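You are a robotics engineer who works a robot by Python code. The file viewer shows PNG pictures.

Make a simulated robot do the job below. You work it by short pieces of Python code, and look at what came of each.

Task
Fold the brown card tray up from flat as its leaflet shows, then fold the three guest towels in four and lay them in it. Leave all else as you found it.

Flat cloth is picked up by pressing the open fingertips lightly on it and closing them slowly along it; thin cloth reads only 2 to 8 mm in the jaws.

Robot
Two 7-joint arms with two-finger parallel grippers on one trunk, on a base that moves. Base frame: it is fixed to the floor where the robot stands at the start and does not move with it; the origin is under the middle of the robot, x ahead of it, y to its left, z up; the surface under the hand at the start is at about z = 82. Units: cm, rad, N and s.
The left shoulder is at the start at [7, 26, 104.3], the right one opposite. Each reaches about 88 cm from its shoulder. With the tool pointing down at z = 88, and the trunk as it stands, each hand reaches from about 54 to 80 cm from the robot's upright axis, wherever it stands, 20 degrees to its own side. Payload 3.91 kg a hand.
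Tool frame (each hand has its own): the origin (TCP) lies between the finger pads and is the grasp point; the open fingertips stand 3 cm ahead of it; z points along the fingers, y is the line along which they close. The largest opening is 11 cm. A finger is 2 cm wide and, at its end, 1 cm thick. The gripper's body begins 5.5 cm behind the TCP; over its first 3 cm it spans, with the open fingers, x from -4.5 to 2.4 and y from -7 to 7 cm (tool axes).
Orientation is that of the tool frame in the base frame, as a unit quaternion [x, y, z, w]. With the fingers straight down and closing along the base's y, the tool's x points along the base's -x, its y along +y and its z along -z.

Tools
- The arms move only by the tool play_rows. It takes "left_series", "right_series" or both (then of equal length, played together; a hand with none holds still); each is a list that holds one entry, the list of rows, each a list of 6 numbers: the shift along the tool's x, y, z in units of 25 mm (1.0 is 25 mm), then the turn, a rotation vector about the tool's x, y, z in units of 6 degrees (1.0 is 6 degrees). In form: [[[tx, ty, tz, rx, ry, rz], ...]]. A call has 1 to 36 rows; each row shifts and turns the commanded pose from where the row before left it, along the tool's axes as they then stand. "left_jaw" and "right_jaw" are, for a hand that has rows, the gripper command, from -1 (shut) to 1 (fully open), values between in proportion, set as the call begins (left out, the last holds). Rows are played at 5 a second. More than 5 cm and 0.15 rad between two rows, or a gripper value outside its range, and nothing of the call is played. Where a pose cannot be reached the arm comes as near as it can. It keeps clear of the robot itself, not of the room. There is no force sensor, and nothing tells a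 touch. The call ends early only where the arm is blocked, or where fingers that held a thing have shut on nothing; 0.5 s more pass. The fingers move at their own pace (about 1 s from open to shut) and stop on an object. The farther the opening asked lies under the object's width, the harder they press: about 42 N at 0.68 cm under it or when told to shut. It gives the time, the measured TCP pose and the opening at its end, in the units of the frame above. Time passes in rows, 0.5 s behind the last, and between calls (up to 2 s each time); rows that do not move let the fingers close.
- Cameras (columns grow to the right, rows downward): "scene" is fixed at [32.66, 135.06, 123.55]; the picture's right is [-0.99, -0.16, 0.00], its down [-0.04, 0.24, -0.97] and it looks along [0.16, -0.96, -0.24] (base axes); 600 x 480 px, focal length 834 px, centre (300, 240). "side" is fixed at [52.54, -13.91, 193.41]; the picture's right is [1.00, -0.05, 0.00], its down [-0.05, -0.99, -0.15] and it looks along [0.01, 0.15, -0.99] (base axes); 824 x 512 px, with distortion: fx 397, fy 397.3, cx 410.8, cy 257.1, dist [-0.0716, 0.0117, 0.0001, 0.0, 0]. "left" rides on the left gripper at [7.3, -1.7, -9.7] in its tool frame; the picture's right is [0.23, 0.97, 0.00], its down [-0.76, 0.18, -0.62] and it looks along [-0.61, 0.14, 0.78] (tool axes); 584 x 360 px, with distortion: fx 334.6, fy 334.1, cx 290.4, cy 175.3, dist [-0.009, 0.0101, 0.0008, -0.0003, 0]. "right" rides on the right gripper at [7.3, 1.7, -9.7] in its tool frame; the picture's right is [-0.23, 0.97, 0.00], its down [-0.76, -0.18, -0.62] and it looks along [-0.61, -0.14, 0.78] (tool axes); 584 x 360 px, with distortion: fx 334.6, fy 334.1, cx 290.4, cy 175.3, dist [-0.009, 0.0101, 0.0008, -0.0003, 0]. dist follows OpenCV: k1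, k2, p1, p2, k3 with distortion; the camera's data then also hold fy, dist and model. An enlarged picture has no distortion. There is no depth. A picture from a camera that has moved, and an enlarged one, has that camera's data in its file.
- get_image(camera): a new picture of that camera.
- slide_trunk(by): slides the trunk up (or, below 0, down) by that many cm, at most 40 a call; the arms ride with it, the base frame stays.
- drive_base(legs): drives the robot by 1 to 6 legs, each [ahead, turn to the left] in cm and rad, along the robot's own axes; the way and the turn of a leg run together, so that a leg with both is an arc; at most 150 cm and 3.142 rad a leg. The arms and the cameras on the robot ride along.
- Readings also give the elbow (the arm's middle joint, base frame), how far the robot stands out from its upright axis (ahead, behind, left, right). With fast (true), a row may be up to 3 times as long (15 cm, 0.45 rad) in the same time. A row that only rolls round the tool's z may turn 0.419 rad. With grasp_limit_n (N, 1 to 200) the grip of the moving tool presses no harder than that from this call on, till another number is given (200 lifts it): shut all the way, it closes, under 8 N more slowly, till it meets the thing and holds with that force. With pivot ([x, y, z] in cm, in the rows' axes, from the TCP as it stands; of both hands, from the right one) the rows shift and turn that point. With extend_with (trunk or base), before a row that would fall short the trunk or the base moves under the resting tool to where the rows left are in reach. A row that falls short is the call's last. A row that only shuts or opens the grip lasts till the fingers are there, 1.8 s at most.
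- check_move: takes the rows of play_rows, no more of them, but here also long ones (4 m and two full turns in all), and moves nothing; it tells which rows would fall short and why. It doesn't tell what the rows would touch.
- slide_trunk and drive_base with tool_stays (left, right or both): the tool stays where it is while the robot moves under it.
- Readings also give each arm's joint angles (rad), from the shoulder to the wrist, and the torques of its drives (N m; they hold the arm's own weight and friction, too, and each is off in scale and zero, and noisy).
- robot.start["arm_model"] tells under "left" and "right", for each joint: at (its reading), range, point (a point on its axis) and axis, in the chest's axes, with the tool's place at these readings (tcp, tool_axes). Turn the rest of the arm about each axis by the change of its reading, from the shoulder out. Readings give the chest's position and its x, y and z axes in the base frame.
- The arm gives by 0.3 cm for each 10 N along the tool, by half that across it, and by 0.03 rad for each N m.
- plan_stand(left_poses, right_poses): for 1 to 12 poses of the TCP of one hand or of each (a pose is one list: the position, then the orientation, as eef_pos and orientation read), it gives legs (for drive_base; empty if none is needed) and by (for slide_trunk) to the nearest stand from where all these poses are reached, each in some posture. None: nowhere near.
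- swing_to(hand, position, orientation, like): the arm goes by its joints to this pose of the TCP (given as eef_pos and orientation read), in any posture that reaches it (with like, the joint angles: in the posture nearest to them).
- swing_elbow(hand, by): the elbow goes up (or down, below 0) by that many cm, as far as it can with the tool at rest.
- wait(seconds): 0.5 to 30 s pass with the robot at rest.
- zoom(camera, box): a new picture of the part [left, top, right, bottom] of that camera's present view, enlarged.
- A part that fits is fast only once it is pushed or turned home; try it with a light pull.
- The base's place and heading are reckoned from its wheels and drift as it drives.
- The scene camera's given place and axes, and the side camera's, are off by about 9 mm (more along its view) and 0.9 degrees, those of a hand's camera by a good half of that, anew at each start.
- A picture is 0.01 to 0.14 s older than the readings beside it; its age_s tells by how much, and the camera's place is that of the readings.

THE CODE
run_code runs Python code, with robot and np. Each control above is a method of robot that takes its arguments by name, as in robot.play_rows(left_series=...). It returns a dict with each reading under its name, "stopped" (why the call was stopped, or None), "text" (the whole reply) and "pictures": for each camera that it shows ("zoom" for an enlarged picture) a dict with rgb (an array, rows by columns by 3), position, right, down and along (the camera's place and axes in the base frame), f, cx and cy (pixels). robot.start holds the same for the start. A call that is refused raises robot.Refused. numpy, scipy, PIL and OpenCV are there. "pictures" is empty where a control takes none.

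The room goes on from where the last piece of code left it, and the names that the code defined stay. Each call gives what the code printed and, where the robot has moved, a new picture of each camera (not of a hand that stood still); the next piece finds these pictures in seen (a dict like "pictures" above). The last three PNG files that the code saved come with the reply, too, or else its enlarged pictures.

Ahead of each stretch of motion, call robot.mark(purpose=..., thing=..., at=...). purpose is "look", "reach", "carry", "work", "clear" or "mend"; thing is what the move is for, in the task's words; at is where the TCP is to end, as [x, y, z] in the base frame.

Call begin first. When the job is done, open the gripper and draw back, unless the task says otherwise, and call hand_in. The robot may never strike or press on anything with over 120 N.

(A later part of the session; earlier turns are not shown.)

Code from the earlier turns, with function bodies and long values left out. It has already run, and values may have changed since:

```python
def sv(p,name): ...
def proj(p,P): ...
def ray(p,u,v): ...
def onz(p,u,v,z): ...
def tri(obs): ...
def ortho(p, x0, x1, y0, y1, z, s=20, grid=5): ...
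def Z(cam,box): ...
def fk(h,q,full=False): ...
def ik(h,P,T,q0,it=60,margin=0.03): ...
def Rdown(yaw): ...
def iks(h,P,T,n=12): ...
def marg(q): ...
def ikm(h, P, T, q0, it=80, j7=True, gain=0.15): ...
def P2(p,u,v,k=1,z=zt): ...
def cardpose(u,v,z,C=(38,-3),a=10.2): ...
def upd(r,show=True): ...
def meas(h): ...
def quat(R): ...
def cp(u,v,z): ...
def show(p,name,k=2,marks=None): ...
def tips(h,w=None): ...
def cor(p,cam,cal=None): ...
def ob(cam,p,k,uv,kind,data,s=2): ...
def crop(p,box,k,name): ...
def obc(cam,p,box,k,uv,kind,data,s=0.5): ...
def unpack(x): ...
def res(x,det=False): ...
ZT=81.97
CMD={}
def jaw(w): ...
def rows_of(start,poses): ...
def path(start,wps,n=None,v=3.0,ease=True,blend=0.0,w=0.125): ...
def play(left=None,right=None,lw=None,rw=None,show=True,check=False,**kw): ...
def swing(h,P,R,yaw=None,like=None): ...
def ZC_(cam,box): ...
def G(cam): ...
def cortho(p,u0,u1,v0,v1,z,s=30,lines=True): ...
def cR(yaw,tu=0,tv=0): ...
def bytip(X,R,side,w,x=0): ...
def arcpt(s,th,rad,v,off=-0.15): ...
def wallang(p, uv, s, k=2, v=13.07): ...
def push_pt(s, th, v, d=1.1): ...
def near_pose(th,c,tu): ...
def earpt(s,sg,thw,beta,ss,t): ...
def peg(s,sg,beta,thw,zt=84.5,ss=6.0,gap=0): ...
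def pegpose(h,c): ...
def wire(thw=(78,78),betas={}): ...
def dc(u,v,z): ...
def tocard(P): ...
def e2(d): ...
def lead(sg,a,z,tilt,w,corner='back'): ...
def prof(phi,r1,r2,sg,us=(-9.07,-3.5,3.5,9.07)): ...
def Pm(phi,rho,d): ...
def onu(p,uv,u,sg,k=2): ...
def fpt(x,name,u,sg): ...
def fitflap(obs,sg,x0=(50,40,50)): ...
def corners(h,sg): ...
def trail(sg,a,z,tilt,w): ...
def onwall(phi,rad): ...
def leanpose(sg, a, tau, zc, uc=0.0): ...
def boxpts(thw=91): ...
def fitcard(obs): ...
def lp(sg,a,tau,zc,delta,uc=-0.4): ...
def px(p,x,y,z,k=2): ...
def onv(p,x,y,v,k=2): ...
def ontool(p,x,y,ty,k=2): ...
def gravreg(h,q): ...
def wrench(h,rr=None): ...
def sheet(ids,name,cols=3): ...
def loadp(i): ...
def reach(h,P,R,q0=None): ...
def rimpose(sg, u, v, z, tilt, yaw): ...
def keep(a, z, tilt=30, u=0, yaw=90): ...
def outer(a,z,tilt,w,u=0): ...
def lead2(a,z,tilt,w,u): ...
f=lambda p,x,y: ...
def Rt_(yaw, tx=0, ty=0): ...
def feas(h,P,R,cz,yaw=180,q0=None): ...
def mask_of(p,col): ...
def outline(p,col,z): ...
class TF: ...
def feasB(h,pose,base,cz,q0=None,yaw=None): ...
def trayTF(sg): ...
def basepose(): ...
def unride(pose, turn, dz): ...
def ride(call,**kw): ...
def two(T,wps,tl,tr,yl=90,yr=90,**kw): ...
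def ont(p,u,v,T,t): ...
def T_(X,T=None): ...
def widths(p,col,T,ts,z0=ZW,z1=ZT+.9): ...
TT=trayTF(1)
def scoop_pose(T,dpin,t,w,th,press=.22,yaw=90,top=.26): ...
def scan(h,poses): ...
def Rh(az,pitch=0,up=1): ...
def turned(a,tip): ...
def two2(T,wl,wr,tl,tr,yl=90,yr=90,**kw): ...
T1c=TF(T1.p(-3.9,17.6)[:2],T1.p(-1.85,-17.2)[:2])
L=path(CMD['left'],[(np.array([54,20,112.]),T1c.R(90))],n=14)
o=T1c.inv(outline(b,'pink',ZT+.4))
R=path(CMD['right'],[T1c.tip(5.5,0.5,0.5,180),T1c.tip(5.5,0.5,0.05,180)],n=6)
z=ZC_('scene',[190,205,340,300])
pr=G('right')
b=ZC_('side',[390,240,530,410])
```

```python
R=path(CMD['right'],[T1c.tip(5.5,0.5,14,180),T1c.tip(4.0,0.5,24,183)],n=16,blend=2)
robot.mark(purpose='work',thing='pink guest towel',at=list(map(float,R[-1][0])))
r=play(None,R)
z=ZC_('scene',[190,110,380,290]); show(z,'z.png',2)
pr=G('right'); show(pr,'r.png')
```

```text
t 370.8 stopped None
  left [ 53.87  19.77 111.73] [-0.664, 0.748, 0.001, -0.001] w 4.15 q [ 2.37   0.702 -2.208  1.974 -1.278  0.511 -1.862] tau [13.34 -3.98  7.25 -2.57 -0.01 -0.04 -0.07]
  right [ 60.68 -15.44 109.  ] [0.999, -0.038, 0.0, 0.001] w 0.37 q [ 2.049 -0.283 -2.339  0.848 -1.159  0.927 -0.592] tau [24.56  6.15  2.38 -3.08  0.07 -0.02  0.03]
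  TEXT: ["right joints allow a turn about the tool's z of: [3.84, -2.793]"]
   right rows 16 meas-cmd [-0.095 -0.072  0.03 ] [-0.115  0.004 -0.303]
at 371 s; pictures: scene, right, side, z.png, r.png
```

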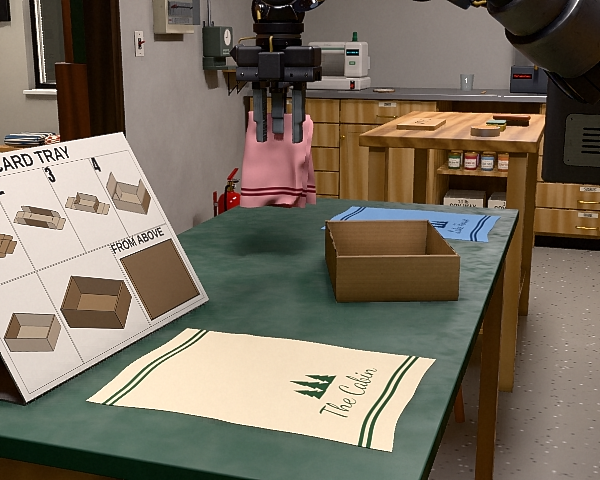

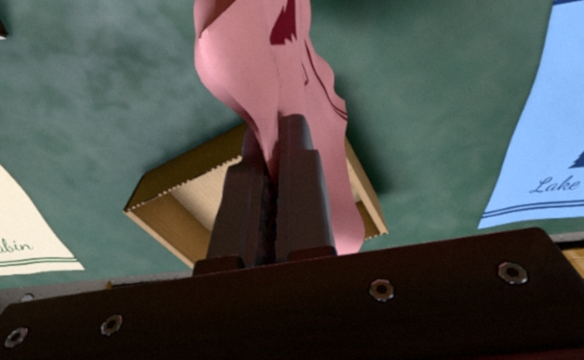

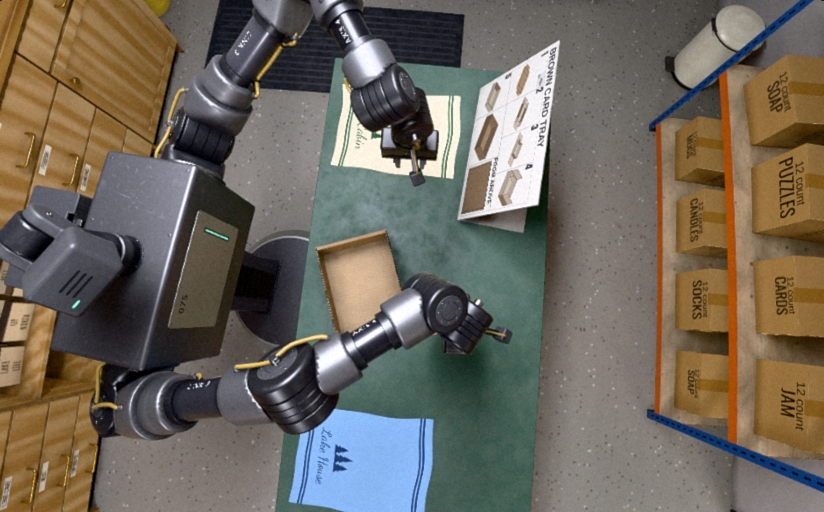

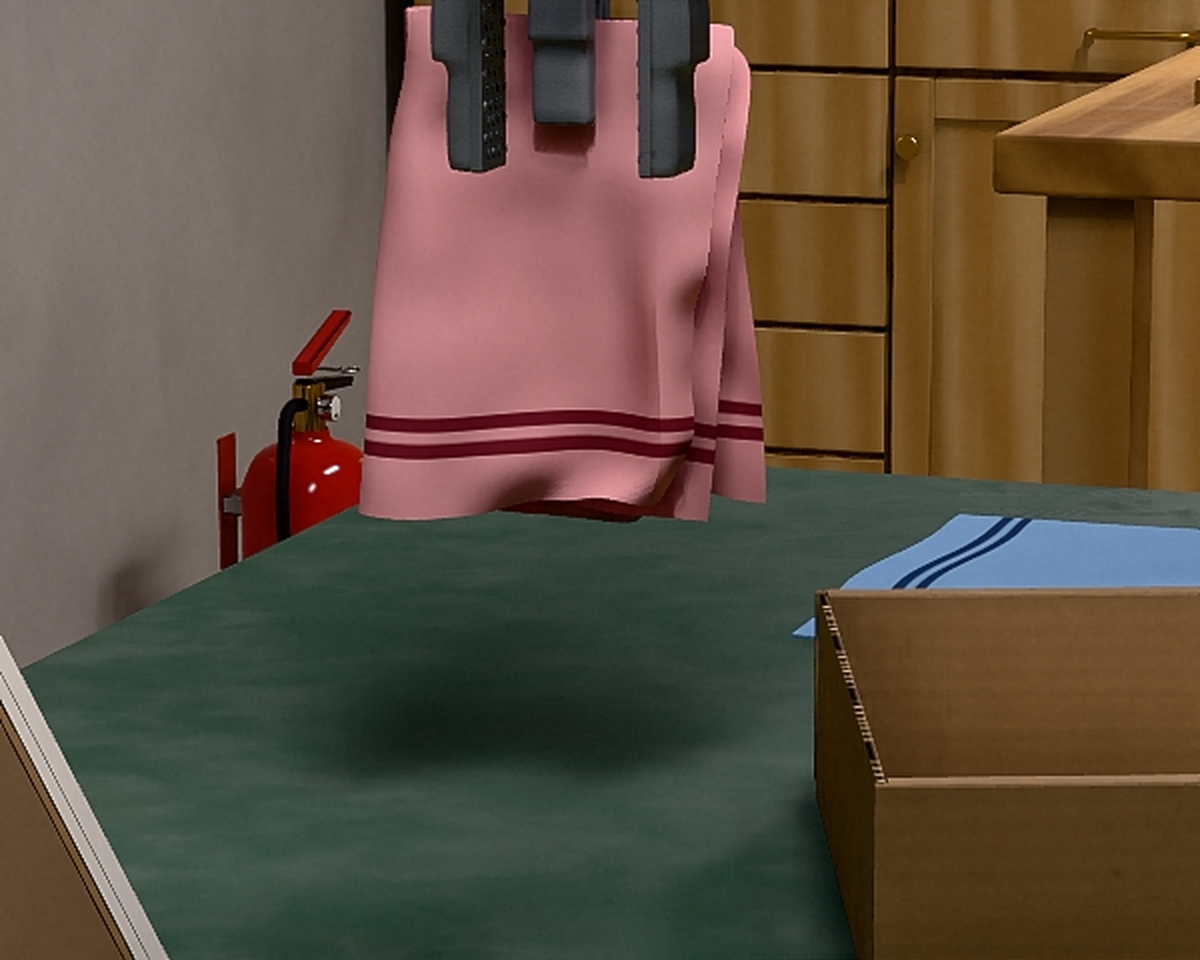

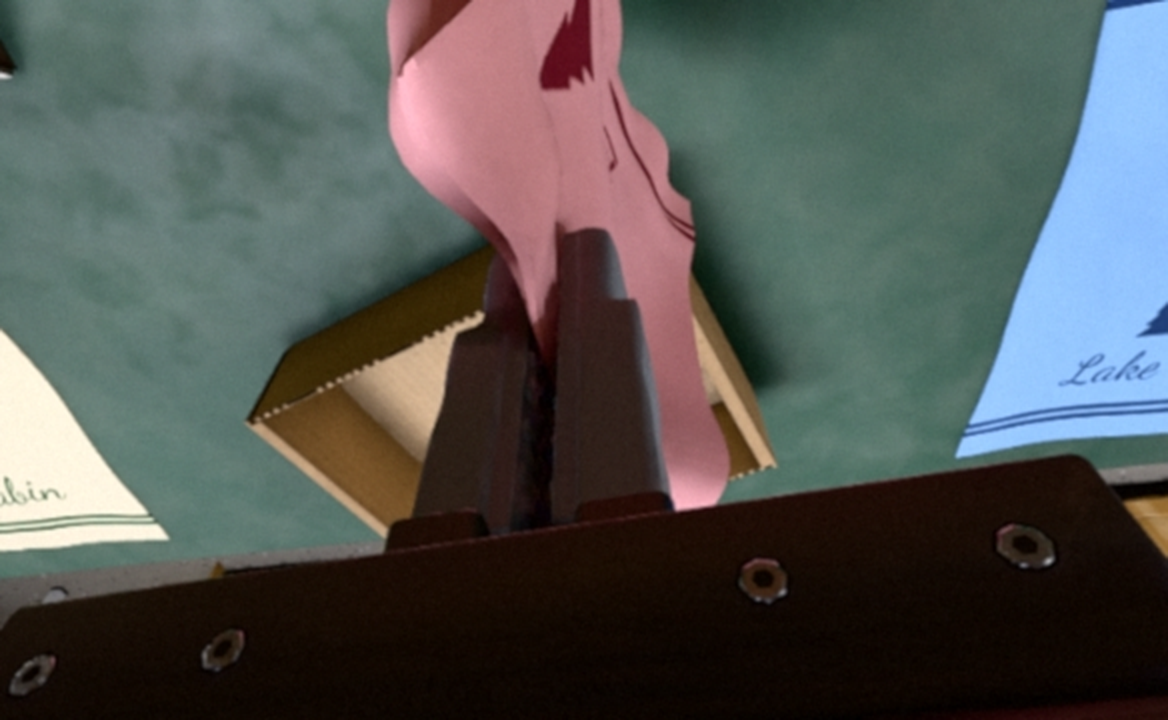

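```python
R=path(CMD['right'],[TT.tip(6.5,0,24.5,90,16),TT.tip(7,0,15.5,90,16)],n=22,blend=2.0)
play(None,R,check=True)
robot.mark(purpose='carry',thing='pink guest towel',at=list(map(float,R[-1][0])))
r=play(None,R)
z=ZC_('scene',[300,140,480,310]); show(z,'z.png',2)
pr=G('right'); show(pr,'r.png')
b=ZC_('side',[305,225,425,355]); show(b,'b.png',1)
```

```text
every row is in reach
t 375.8 stopped None
  left [ 53.89  19.77 111.72] [-0.664, 0.748, 0.001, -0.001] w 4.15 q [ 2.372  0.702 -2.208  1.972 -1.278  0.511 -1.862] tau [13.07 -3.94  7.31 -2.97  0.02 -0.05 -0.06]
  right [ 38.68   0.61 100.4 ] [0.986, 0.094, -0.014, -0.14] w 0.37 q [ 1.861 -0.08  -1.747  1.864 -1.005  0.227  0.007] tau [19.39  4.74  8.17  1.08  0.74 -0.18  0.05]
  TEXT: ["right joints allow a turn about the tool's z of: [2.967, -3.142]"]
   right rows 22 meas-cmd [0.037 0.078 0.046] [ 0.152  0.105 -0.458]
at 376 s; pictures: scene, right, side, z.png, r.png, b.png
```

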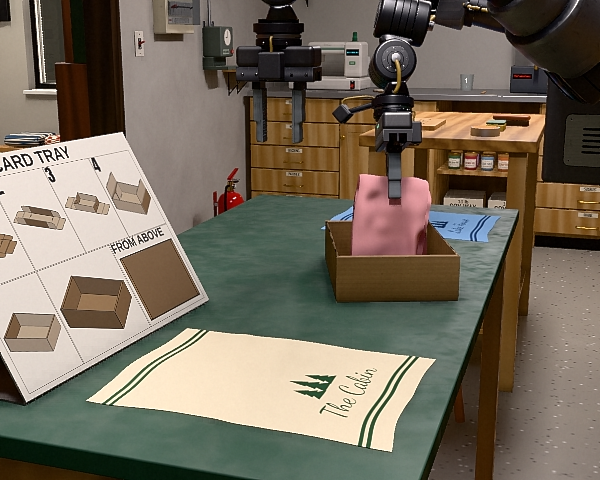

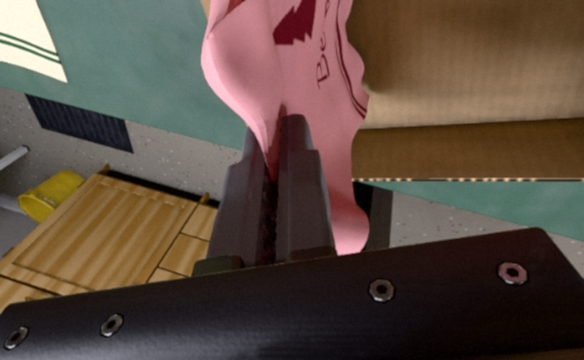

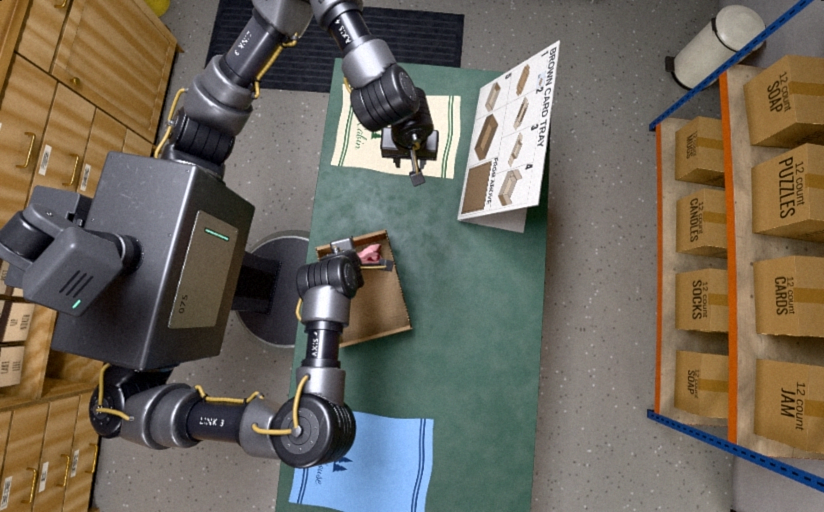

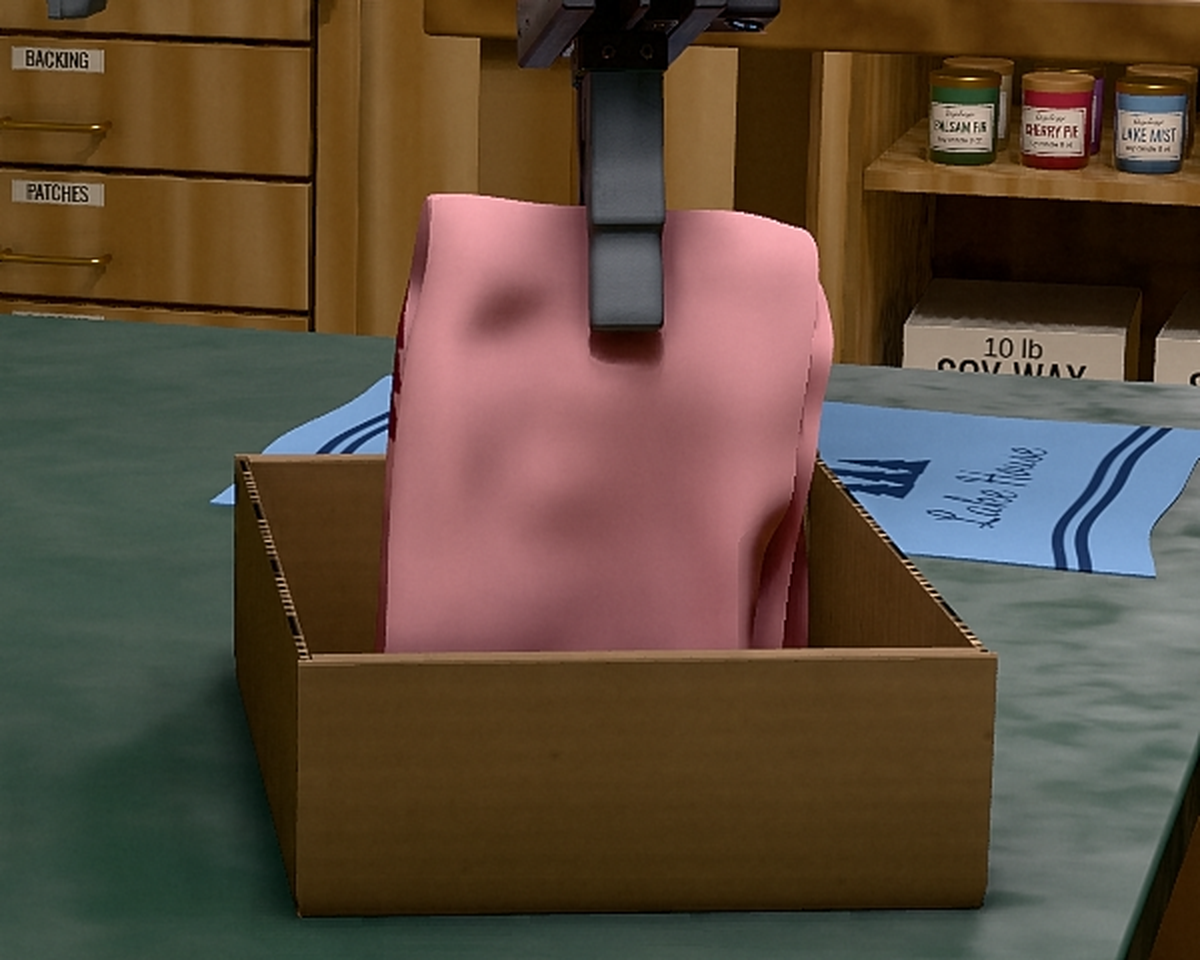

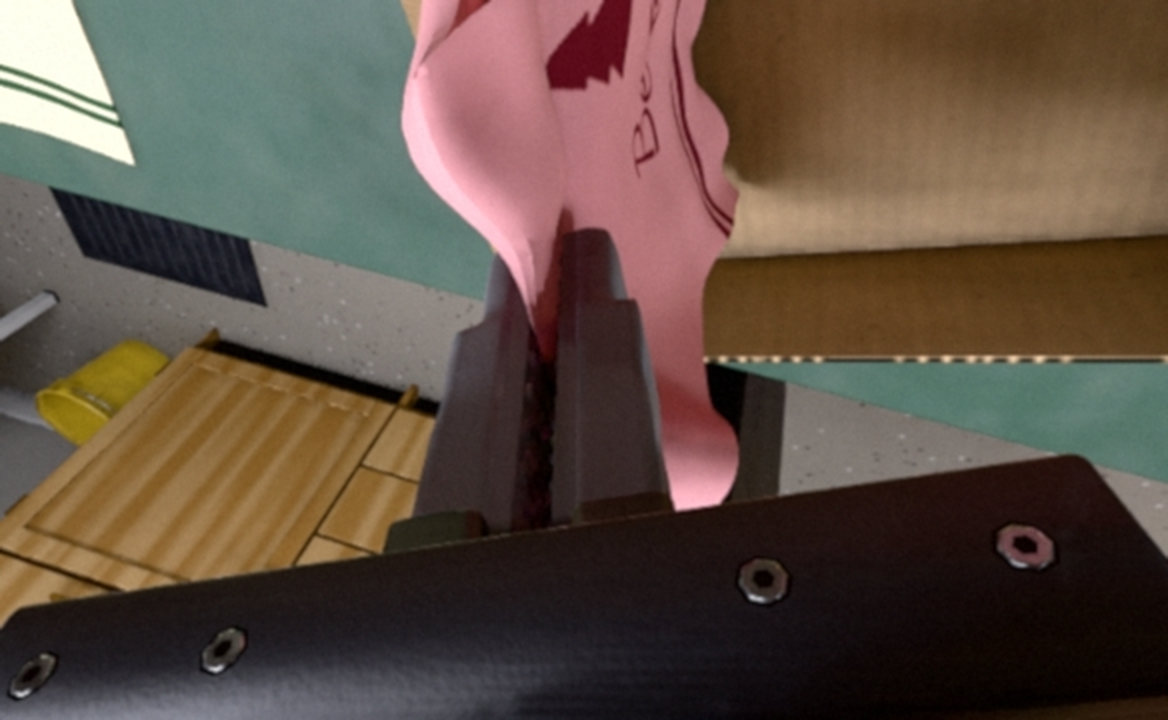

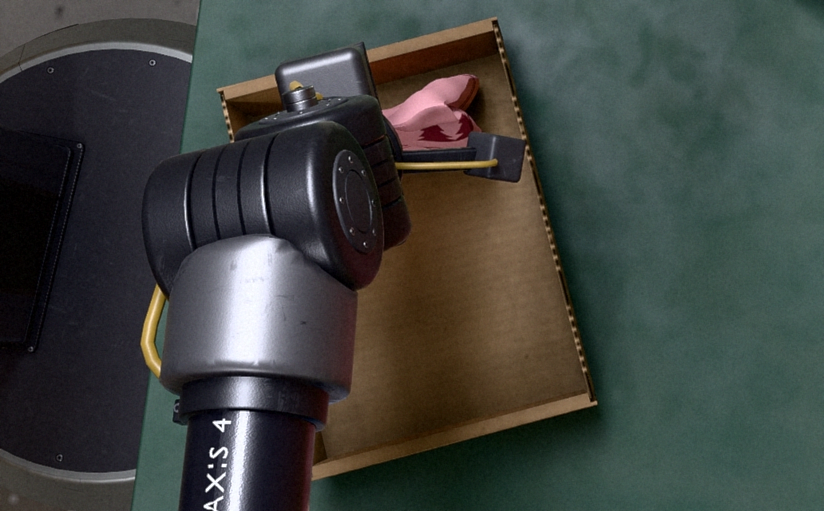

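```python
R=path(CMD['right'],[TT.tip(4.8,0,13.6,90,16),TT.tip(2,0,11.3,90,16),TT.tip(-1.2,0,7.5,90,15)],n=9,blend=1.0)
robot.mark(purpose='carry',thing='pink guest towel',at=list(map(float,TT.tip(-4.5,0,2,90,8)[0])))
r=play(None,R)
z=ZC_('scene',[300,140,480,310]); show(z,'z.png',2)
pr=G('right'); show(pr,'r.png')
b=ZC_('side',[305,225,425,355]); show(b,'b.png',1)
```

```text
t 378.0 stopped None
  left [ 53.89  19.75 111.72] [-0.664, 0.748, 0.001, -0.001] w 4.15 q [ 2.37   0.702 -2.208  1.974 -1.276  0.51  -1.862] tau [13.12 -3.72  7.21 -3.01  0.   -0.08 -0.05]
  right [40.22 -7.36 92.41] [0.987, 0.095, -0.014, -0.132] w 0.37 q [ 1.73   0.075 -1.911  1.897 -0.949  0.101 -0.183] tau [20.68  1.72  7.88  1.7   0.68 -0.04 -0.01]
  TEXT: ["right joints allow a turn about the tool's z of: [3.316, -2.967]"]
   right rows 9 meas-cmd [-0.028  0.098  0.042] [ 0.216  0.192 -0.345]
at 378 s; pictures: scene, right, side, z.png, r.png, b.png
```

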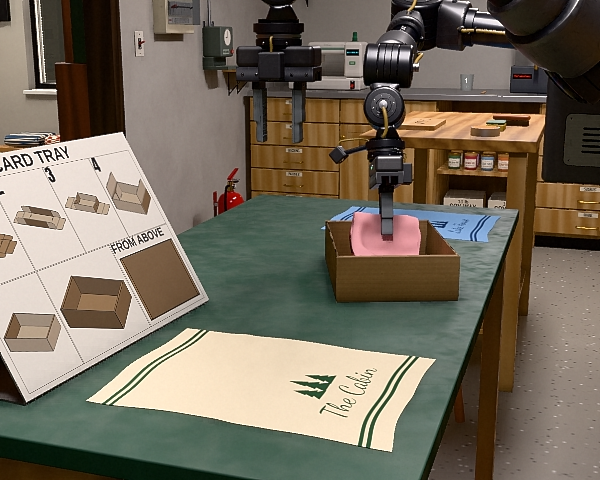

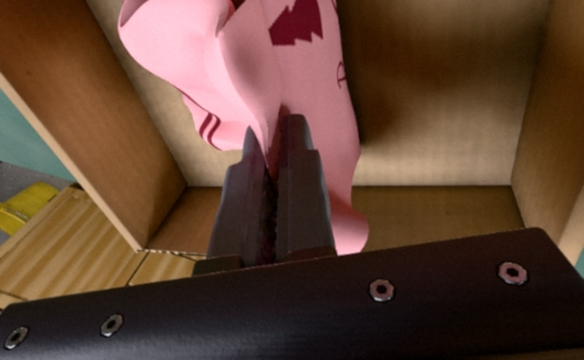

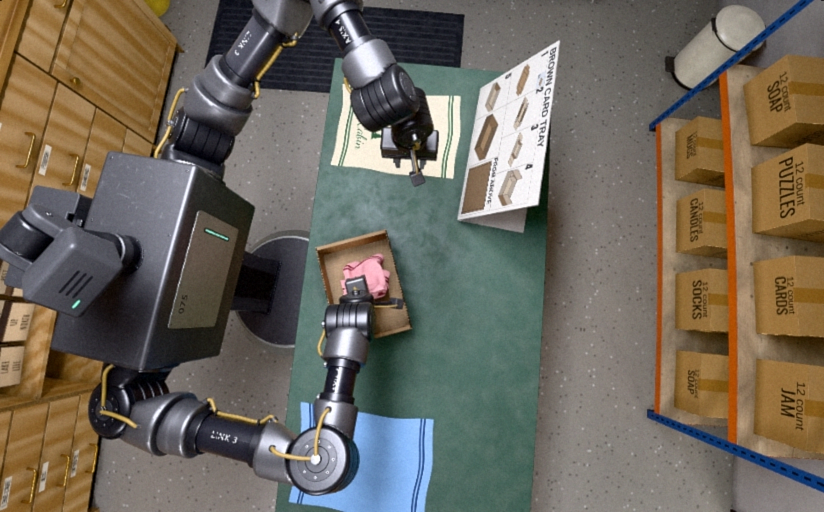

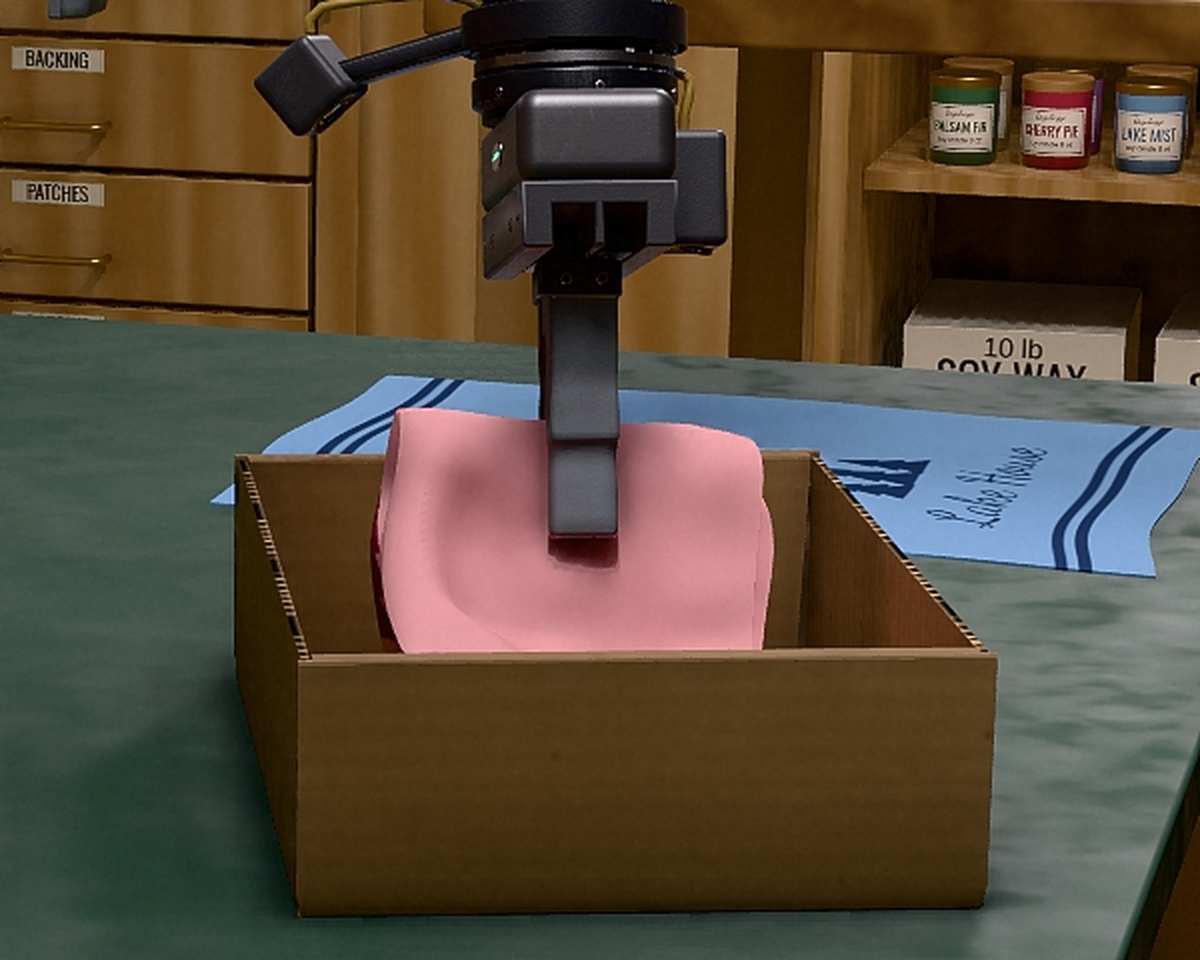

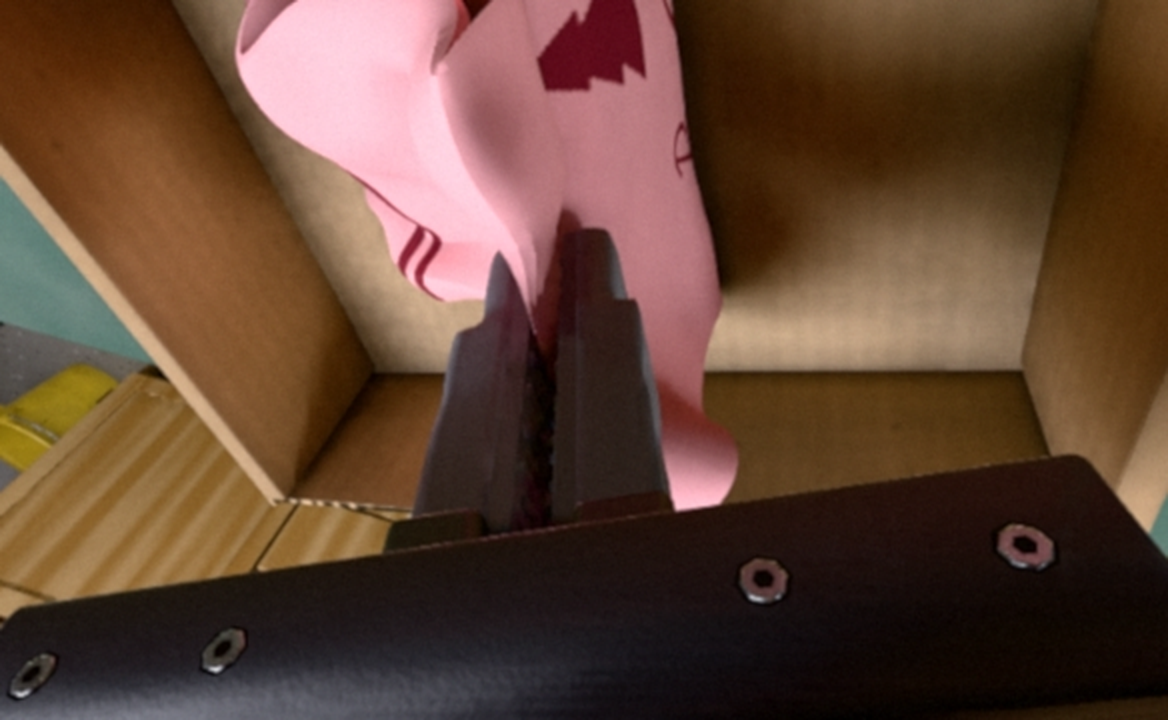

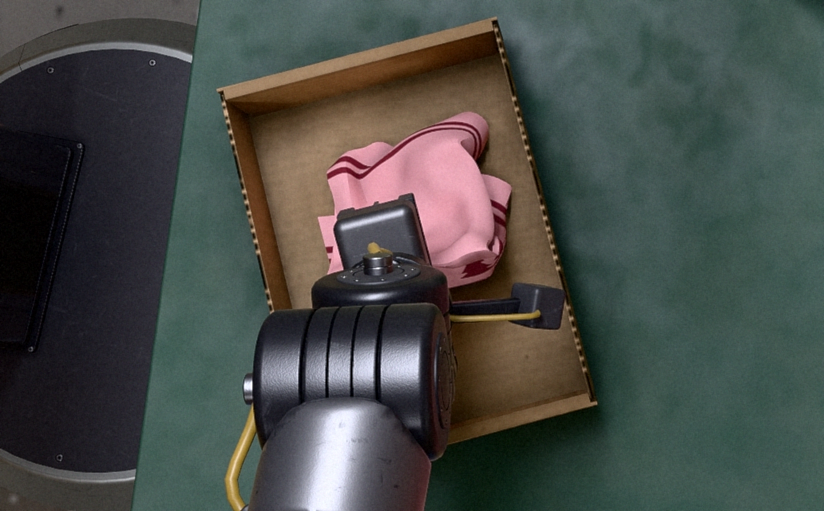

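```python
for nm,uv,h in [('low far',(511,183),.6),('low far2',(484,175),.6),('low near',(318,216),.6),('up far',(485,118),2),('up far',(465,112),2),('up mid',(420,130),3),('up near',(380,142),1.5),('up near',(328,165),1.5),('wall floor',(495,55),.3),('wall floor',(250,113),.3)]:
    print(nm,TT.inv(onz(b,*uv,ZT+h)).round(2))
# earlier hand picture, pose then
P0,R0=TT.tip(7,0,15.5,90,16); P1,R1=meas('right'); D=R0@R1.T
po=dict(pr); po['position']=P0+D@(np.array(pr['position'])-P1)
for k in ('right','down','along'): po[k]=D@np.array(pr[k])
for uv in [(738,200),(728,135),(695,80),(705,5)]:
    print(uv,TT.inv(onz(po,uv[0]/2,uv[1]/2,ZT+1.8)).round(2))
z=ZC_('side',[335,245,400,305]); show(z,'z.png',1)
pl=G('left'); show(pl,'l.png')
```

```text
low far [ 2.86 -7.87]
low far2 [ 3.91 -6.15]
low near [4.11 6.05]
up far [ 7.67 -7.28]
up far [ 8.45 -6.01]
up mid [ 7.85 -2.67]
up near [8.   0.41]
up near [7.35 4.38]
wall floor [12.26 -9.08]
wall floor [12.69  9.12]
(738, 200) [4.93 5.81]
(728, 135) [5.08 3.  ]
(695, 80) [6.07 0.76]
(705, 5) [ 5.42 -1.72]
at 378 s; pictures: z.png, l.png
```

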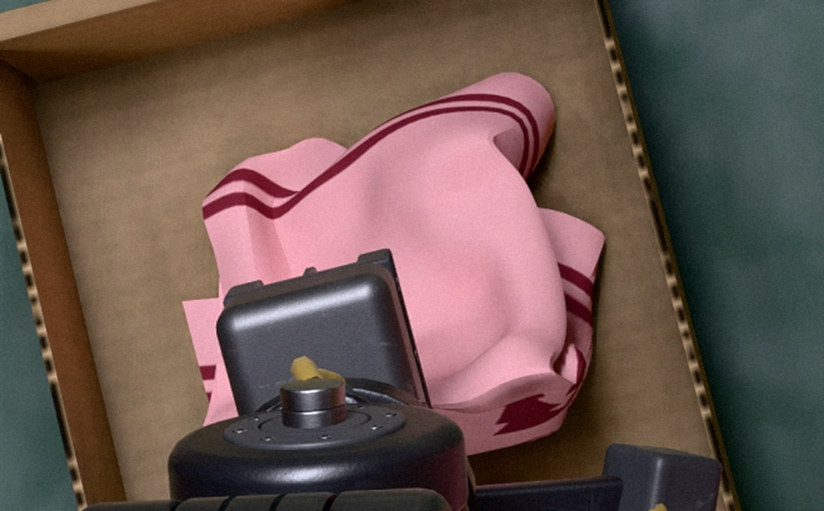

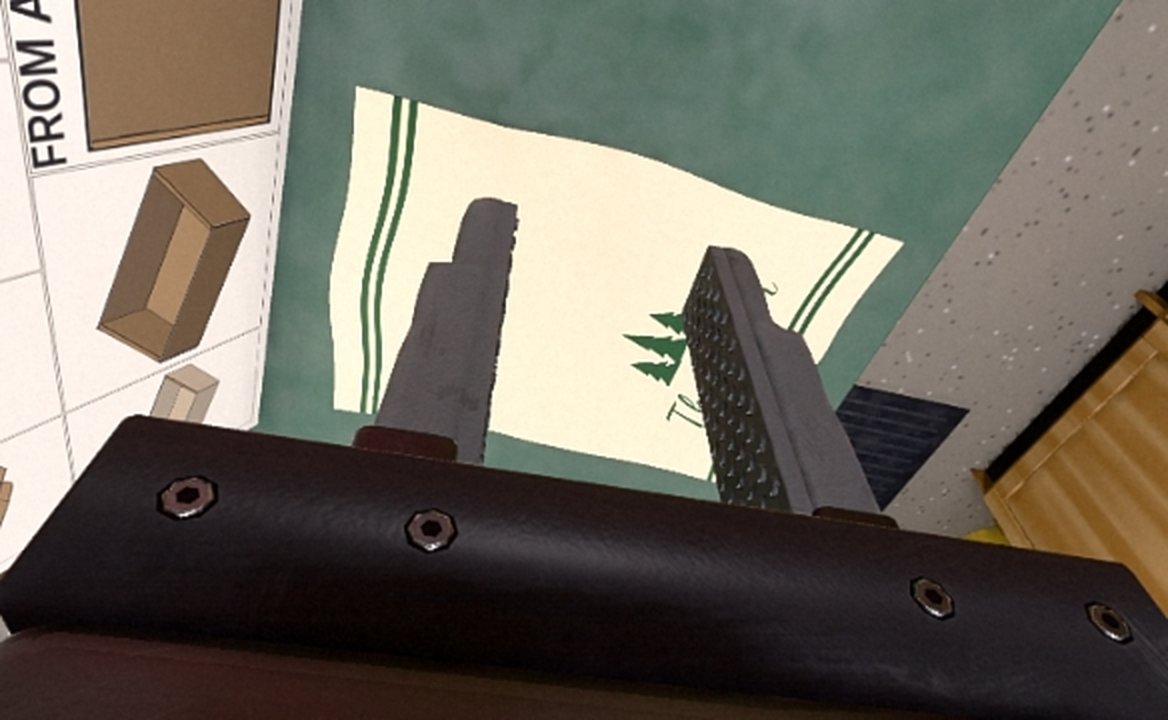

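```python
for tl in (0,8,16): 
    print('final +4.5 tilt',tl); scan('right',[TT.tip(-3,0,7.5,90,10),TT.tip(0,0,3,90,tl),TT.tip(4.5,0,1.8,90,tl),TT.tip(4.5,0,12,90,tl)])
for tl in (25,32,40):
    print('start +16 tilt',tl); scan('right',[TT.tip(5,0,20,90,18),TT.tip(10,0,23,90,tl),TT.tip(15,0,23,90,tl),TT.tip(15,0,16,90,tl),TT.tip(8,0,15,90,tl)])
print('-v side'); scan('right',[TT.tip(-5,0,20,90,5),TT.tip(-16,0,23,90,0),TT.tip(-16,0,16,90,0),TT.tip(-8,0,15,90,0),TT.tip(-3,0,7.5,90,0)])
for hd in (-14,-5,5,15):
    print(hd,[round(float(feasB('right',TT.tip(v,0,h,90,tl),(0,0,hd),121.2)[0]),2) for v,h,tl in [(-16,23,0),(-16,16,0),(-3,7.5,0),(4.5,1.8,-5),(4.5,12,-5)]])
```

```text
final +4.5 tilt 0
['0.0/0.44/j2', '0.0/0.21/j2', '0.0/0.11/j2', '0.0/0.13/j2']
final +4.5 tilt 8
['0.0/0.44/j2', '0.0/0.33/j2', '0.0/0.23/j2', '0.0/0.25/j2']
final +4.5 tilt 16
['0.0/0.44/j2', '0.0/0.45/j2', '0.0/0.34/j2', '0.0/0.36/j2']
start +16 tilt 25
['0.0/0.40/j2', '0.0/0.37/j2', '0.0/0.25/j2', '0.0/0.22/j2', '0.0/0.39/j2']
start +16 tilt 32
['0.0/0.40/j2', '0.0/0.45/j2', '0.0/0.33/j2', '0.0/0.31/j2', '0.0/0.48/j2']
start +16 tilt 40
['0.0/0.40/j2', '0.0/0.53/j2', '0.0/0.41/j2', '0.0/0.39/j2', '0.0/0.56/j2']
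-v side
['0.0/0.45/j2', '0.0/0.43/j5', '0.0/0.44/j5', '0.0/0.43/j2', '0.0/0.29/j2']
-14 [0.43, 0.43, 0.3, 0.04, 0.06]
-5 [0.4, 0.4, 0.44, 0.18, 0.21]
5 [0.24, 0.22, 0.32, 0.34, 0.37]
15 [0.06, 0.05, 0.15, 0.38, 0.26]
at 378 s; pictures: none, as the robot has not moved
```

```python
wp=[TT.tip(1,0,15,90,8),TT.tip(-3,0,23,90,4),TT.tip(-17.5,0,23,90,0),TT.tip(-17,0,17.3,90,0),TT.tip(-12.8,0,16.3,90,0),TT.tip(-8.3,0,15.0,90,0),TT.tip(-5,0,12,90,0)]
R=path(CMD['right'],wp,n=30,blend=1.5)
print([tuple(np.r_[TT.inv(P+3*Rr[:,2])[0],P[2]+3*Rr[2,2]-ZT].round(1)) for P,Rr in R])
play(None,R,check=True)
robot.mark(purpose='mend',thing='pink guest towel',at=list(map(float,R[-1][0])))
r=play(None,R)
z=ZC_('scene',[300,140,480,310]); show(z,'z.png',2)
pr=G('right'); show(pr,'r.png')
b=ZC_('side',[305,225,445,375]); show(b,'b.png',1)
```

```text
[(np.float64(-1.2), np.float64(7.7)), (np.float64(-1.0), np.float64(8.2)), (np.float64(-0.8), np.float64(9.0)), (np.float64(-0.4), np.float64(10.1)), (np.float64(0.0), np.float64(11.6)), (np.float64(0.5), np.float64(13.4)), (np.float64(0.6), np.float64(15.3)), (np.float64(-0.1), np.float64(17.2)), (np.float64(-1.1), np.float64(19.1)), (np.float64(-2.0), np.float64(21.0)), (np.float64(-3.2), np.float64(22.6)), (np.float64(-5.0), np.float64(23.0)), (np.float64(-7.2), np.float64(23.0)), (np.float64(-9.3), np.float64(23.0)), (np.float64(-11.4), np.float64(23.0)), (np.float64(-13.6), np.float64(23.0)), (np.float64(-15.7), np.float64(23.0)), (np.float64(-17.2), np.float64(22.4)), (np.float64(-17.3), np.float64(20.6)), (np.float64(-17.1), np.float64(18.5)), (np.float64(-16.1), np.float64(17.2)), (np.float64(-14.1), np.float64(16.6)), (np.float64(-12.1), np.float64(16.1)), (np.float64(-10.1), np.float64(15.5)), (np.float64(-8.3), np.float64(14.8)), (np.float64(-7.1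), np.float64(13.9)), (np.float64(-6.2), np.float64(13.1)), (np.float64(-5.5), np.float64(12.5)), (np.float64(-5.1), np.float64(12.1)), (np.float64(-5.0), np.float64(12.0))]
every row is in reach
t 384.4 stopped None
  left [ 53.88  19.76 111.73] [-0.664, 0.748, 0.0, 0.0] w 4.15 q [ 2.37   0.702 -2.208  1.974 -1.276  0.51  -1.861] tau [13.   -3.9   6.98 -2.75  0.02 -0.05 -0.08]
  right [ 40.78 -10.28  96.94] [0.995, 0.095, 0.001, -0.001] w 0.37 q [ 1.892 -0.021 -1.902  1.908 -1.147  0.194 -0.087] tau [20.08  3.9   7.22  0.81  0.06 -0.17  0.06]
  TEXT: ["right joints allow a turn about the tool's z of: [3.142, -2.967]"]
   right rows 30 meas-cmd [-0.064  0.142 -0.03 ] [ 0.125 -0.103 -0.452]
at 385 s; pictures: scene, right, side, z.png, r.png, b.png
```

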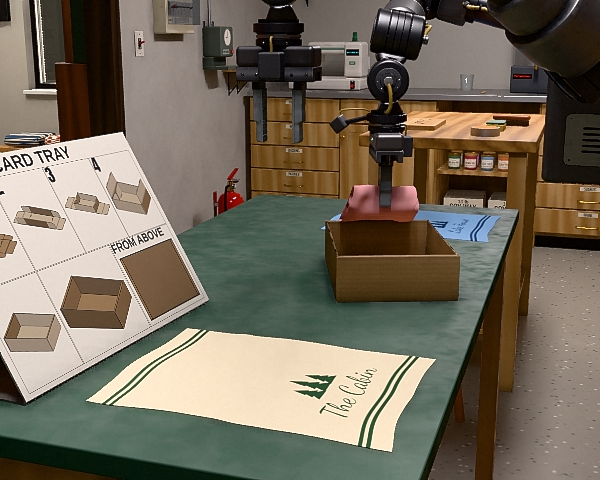

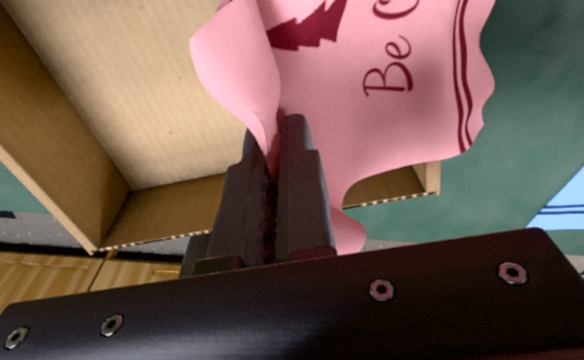

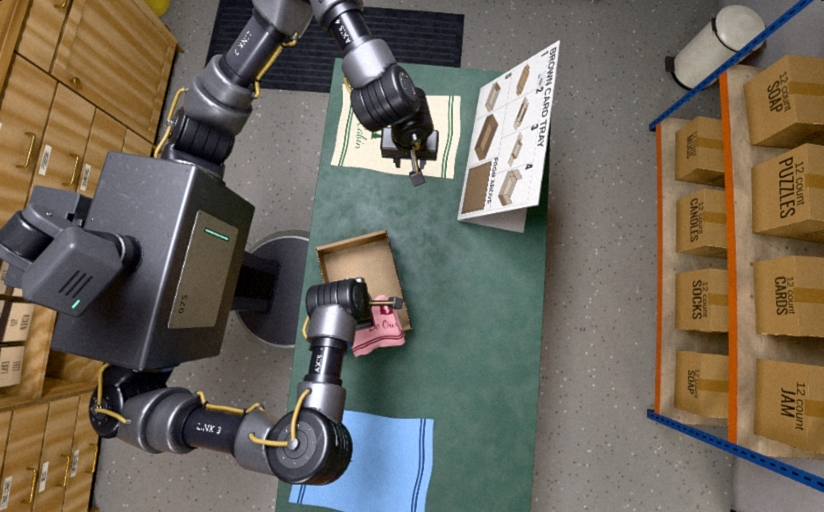

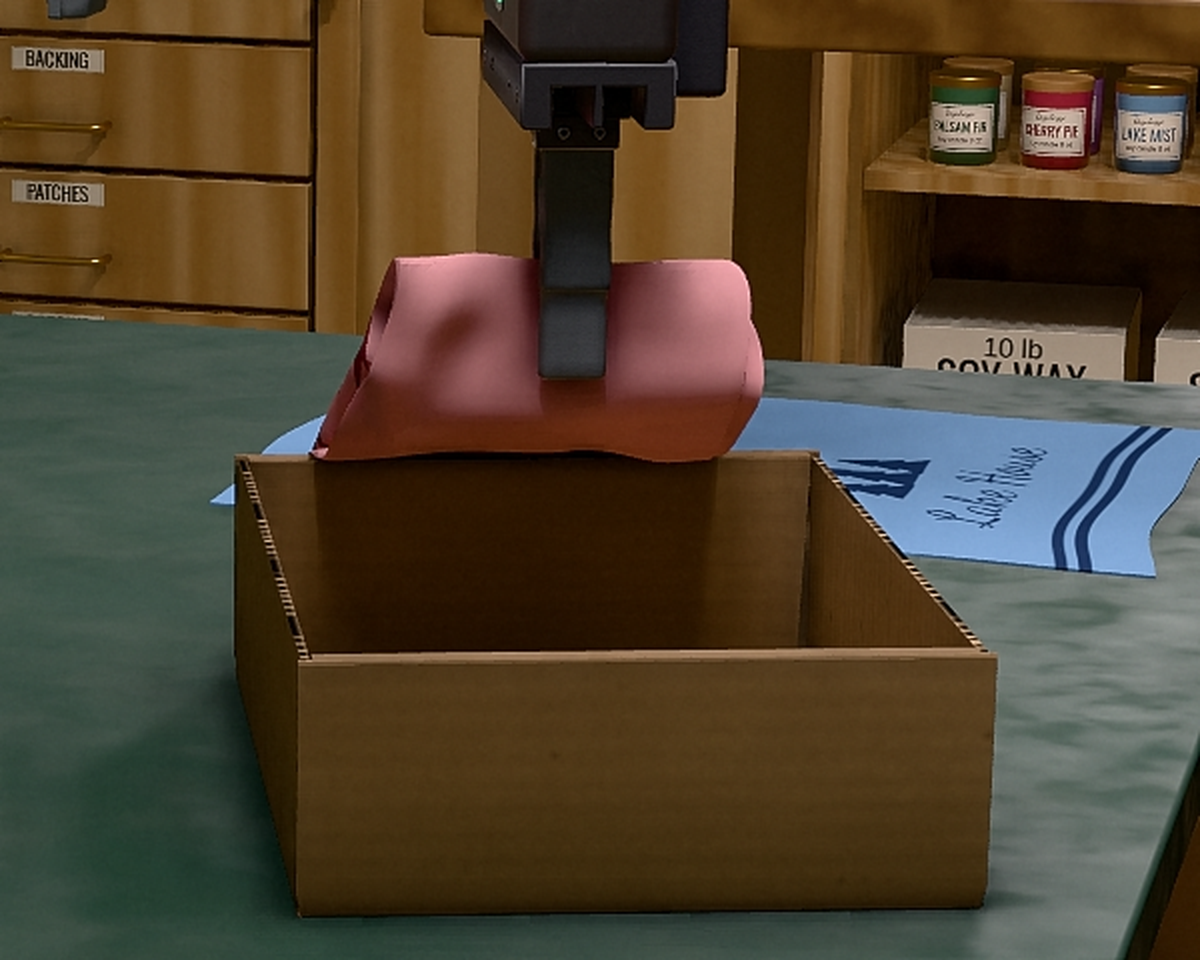

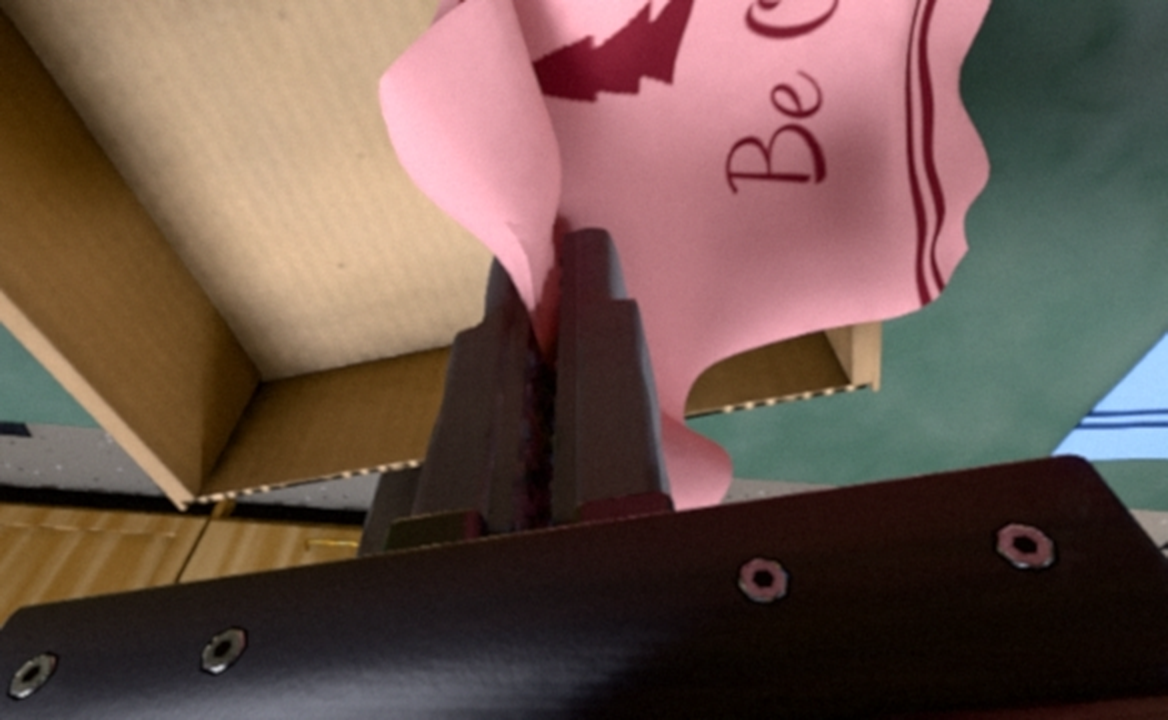

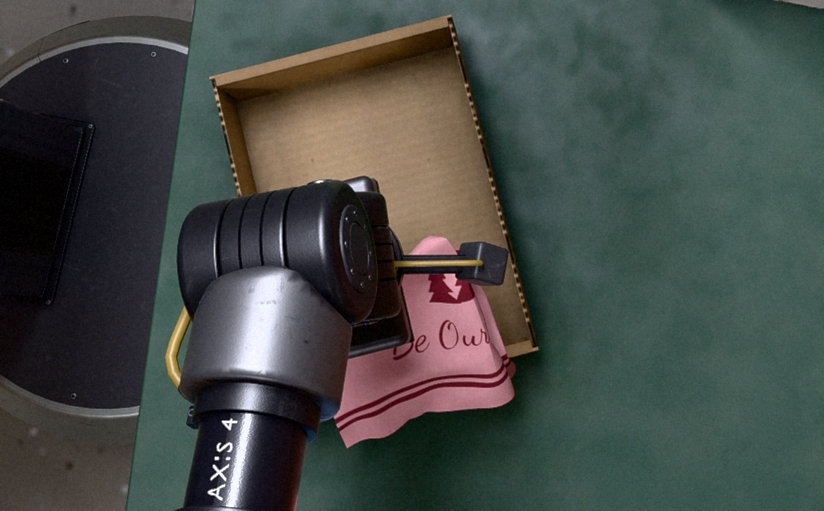

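```python
wp=[TT.tip(-3.2,0,7.5,90,0),TT.tip(-1.3,0,3.6,90,0),TT.tip(4.0,0,2.0,90,0)]
R=path(CMD['right'],wp,n=13,blend=1.5)
play(None,R,check=True)
robot.mark(purpose='carry',thing='pink guest towel',at=list(map(float,R[-1][0])))
r=play(None,R)
z=ZC_('scene',[300,140,480,310]); show(z,'z.png',2)
pr=G('right'); show(pr,'r.png')
b=ZC_('side',[305,225,445,375]); show(b,'b.png',1)
```

```text
every row is in reach
t 387.6 stopped None
  left [ 53.88  19.75 111.73] [-0.664, 0.748, 0.0, 0.0] w 4.15 q [ 2.37   0.702 -2.208  1.974 -1.276  0.51  -1.861] tau [13.14 -3.62  7.36 -2.72  0.04 -0.05 -0.03]
  right [39.08 -1.43 86.97] [0.995, 0.095, 0.001, -0.001] w 0.37 q [ 1.681 -0.283 -1.995  1.693 -1.105  0.049 -0.038] tau [18.7   2.58  7.27  1.65  0.04 -0.02  0.01]
  TEXT: ["right joints allow a turn about the tool's z of: [3.142, -2.967]"]
   right rows 13 meas-cmd [0.009 0.168 0.   ] [ 0.125 -0.103 -0.452]
at 388 s; pictures: scene, right, side, z.png, r.png, b.png
```

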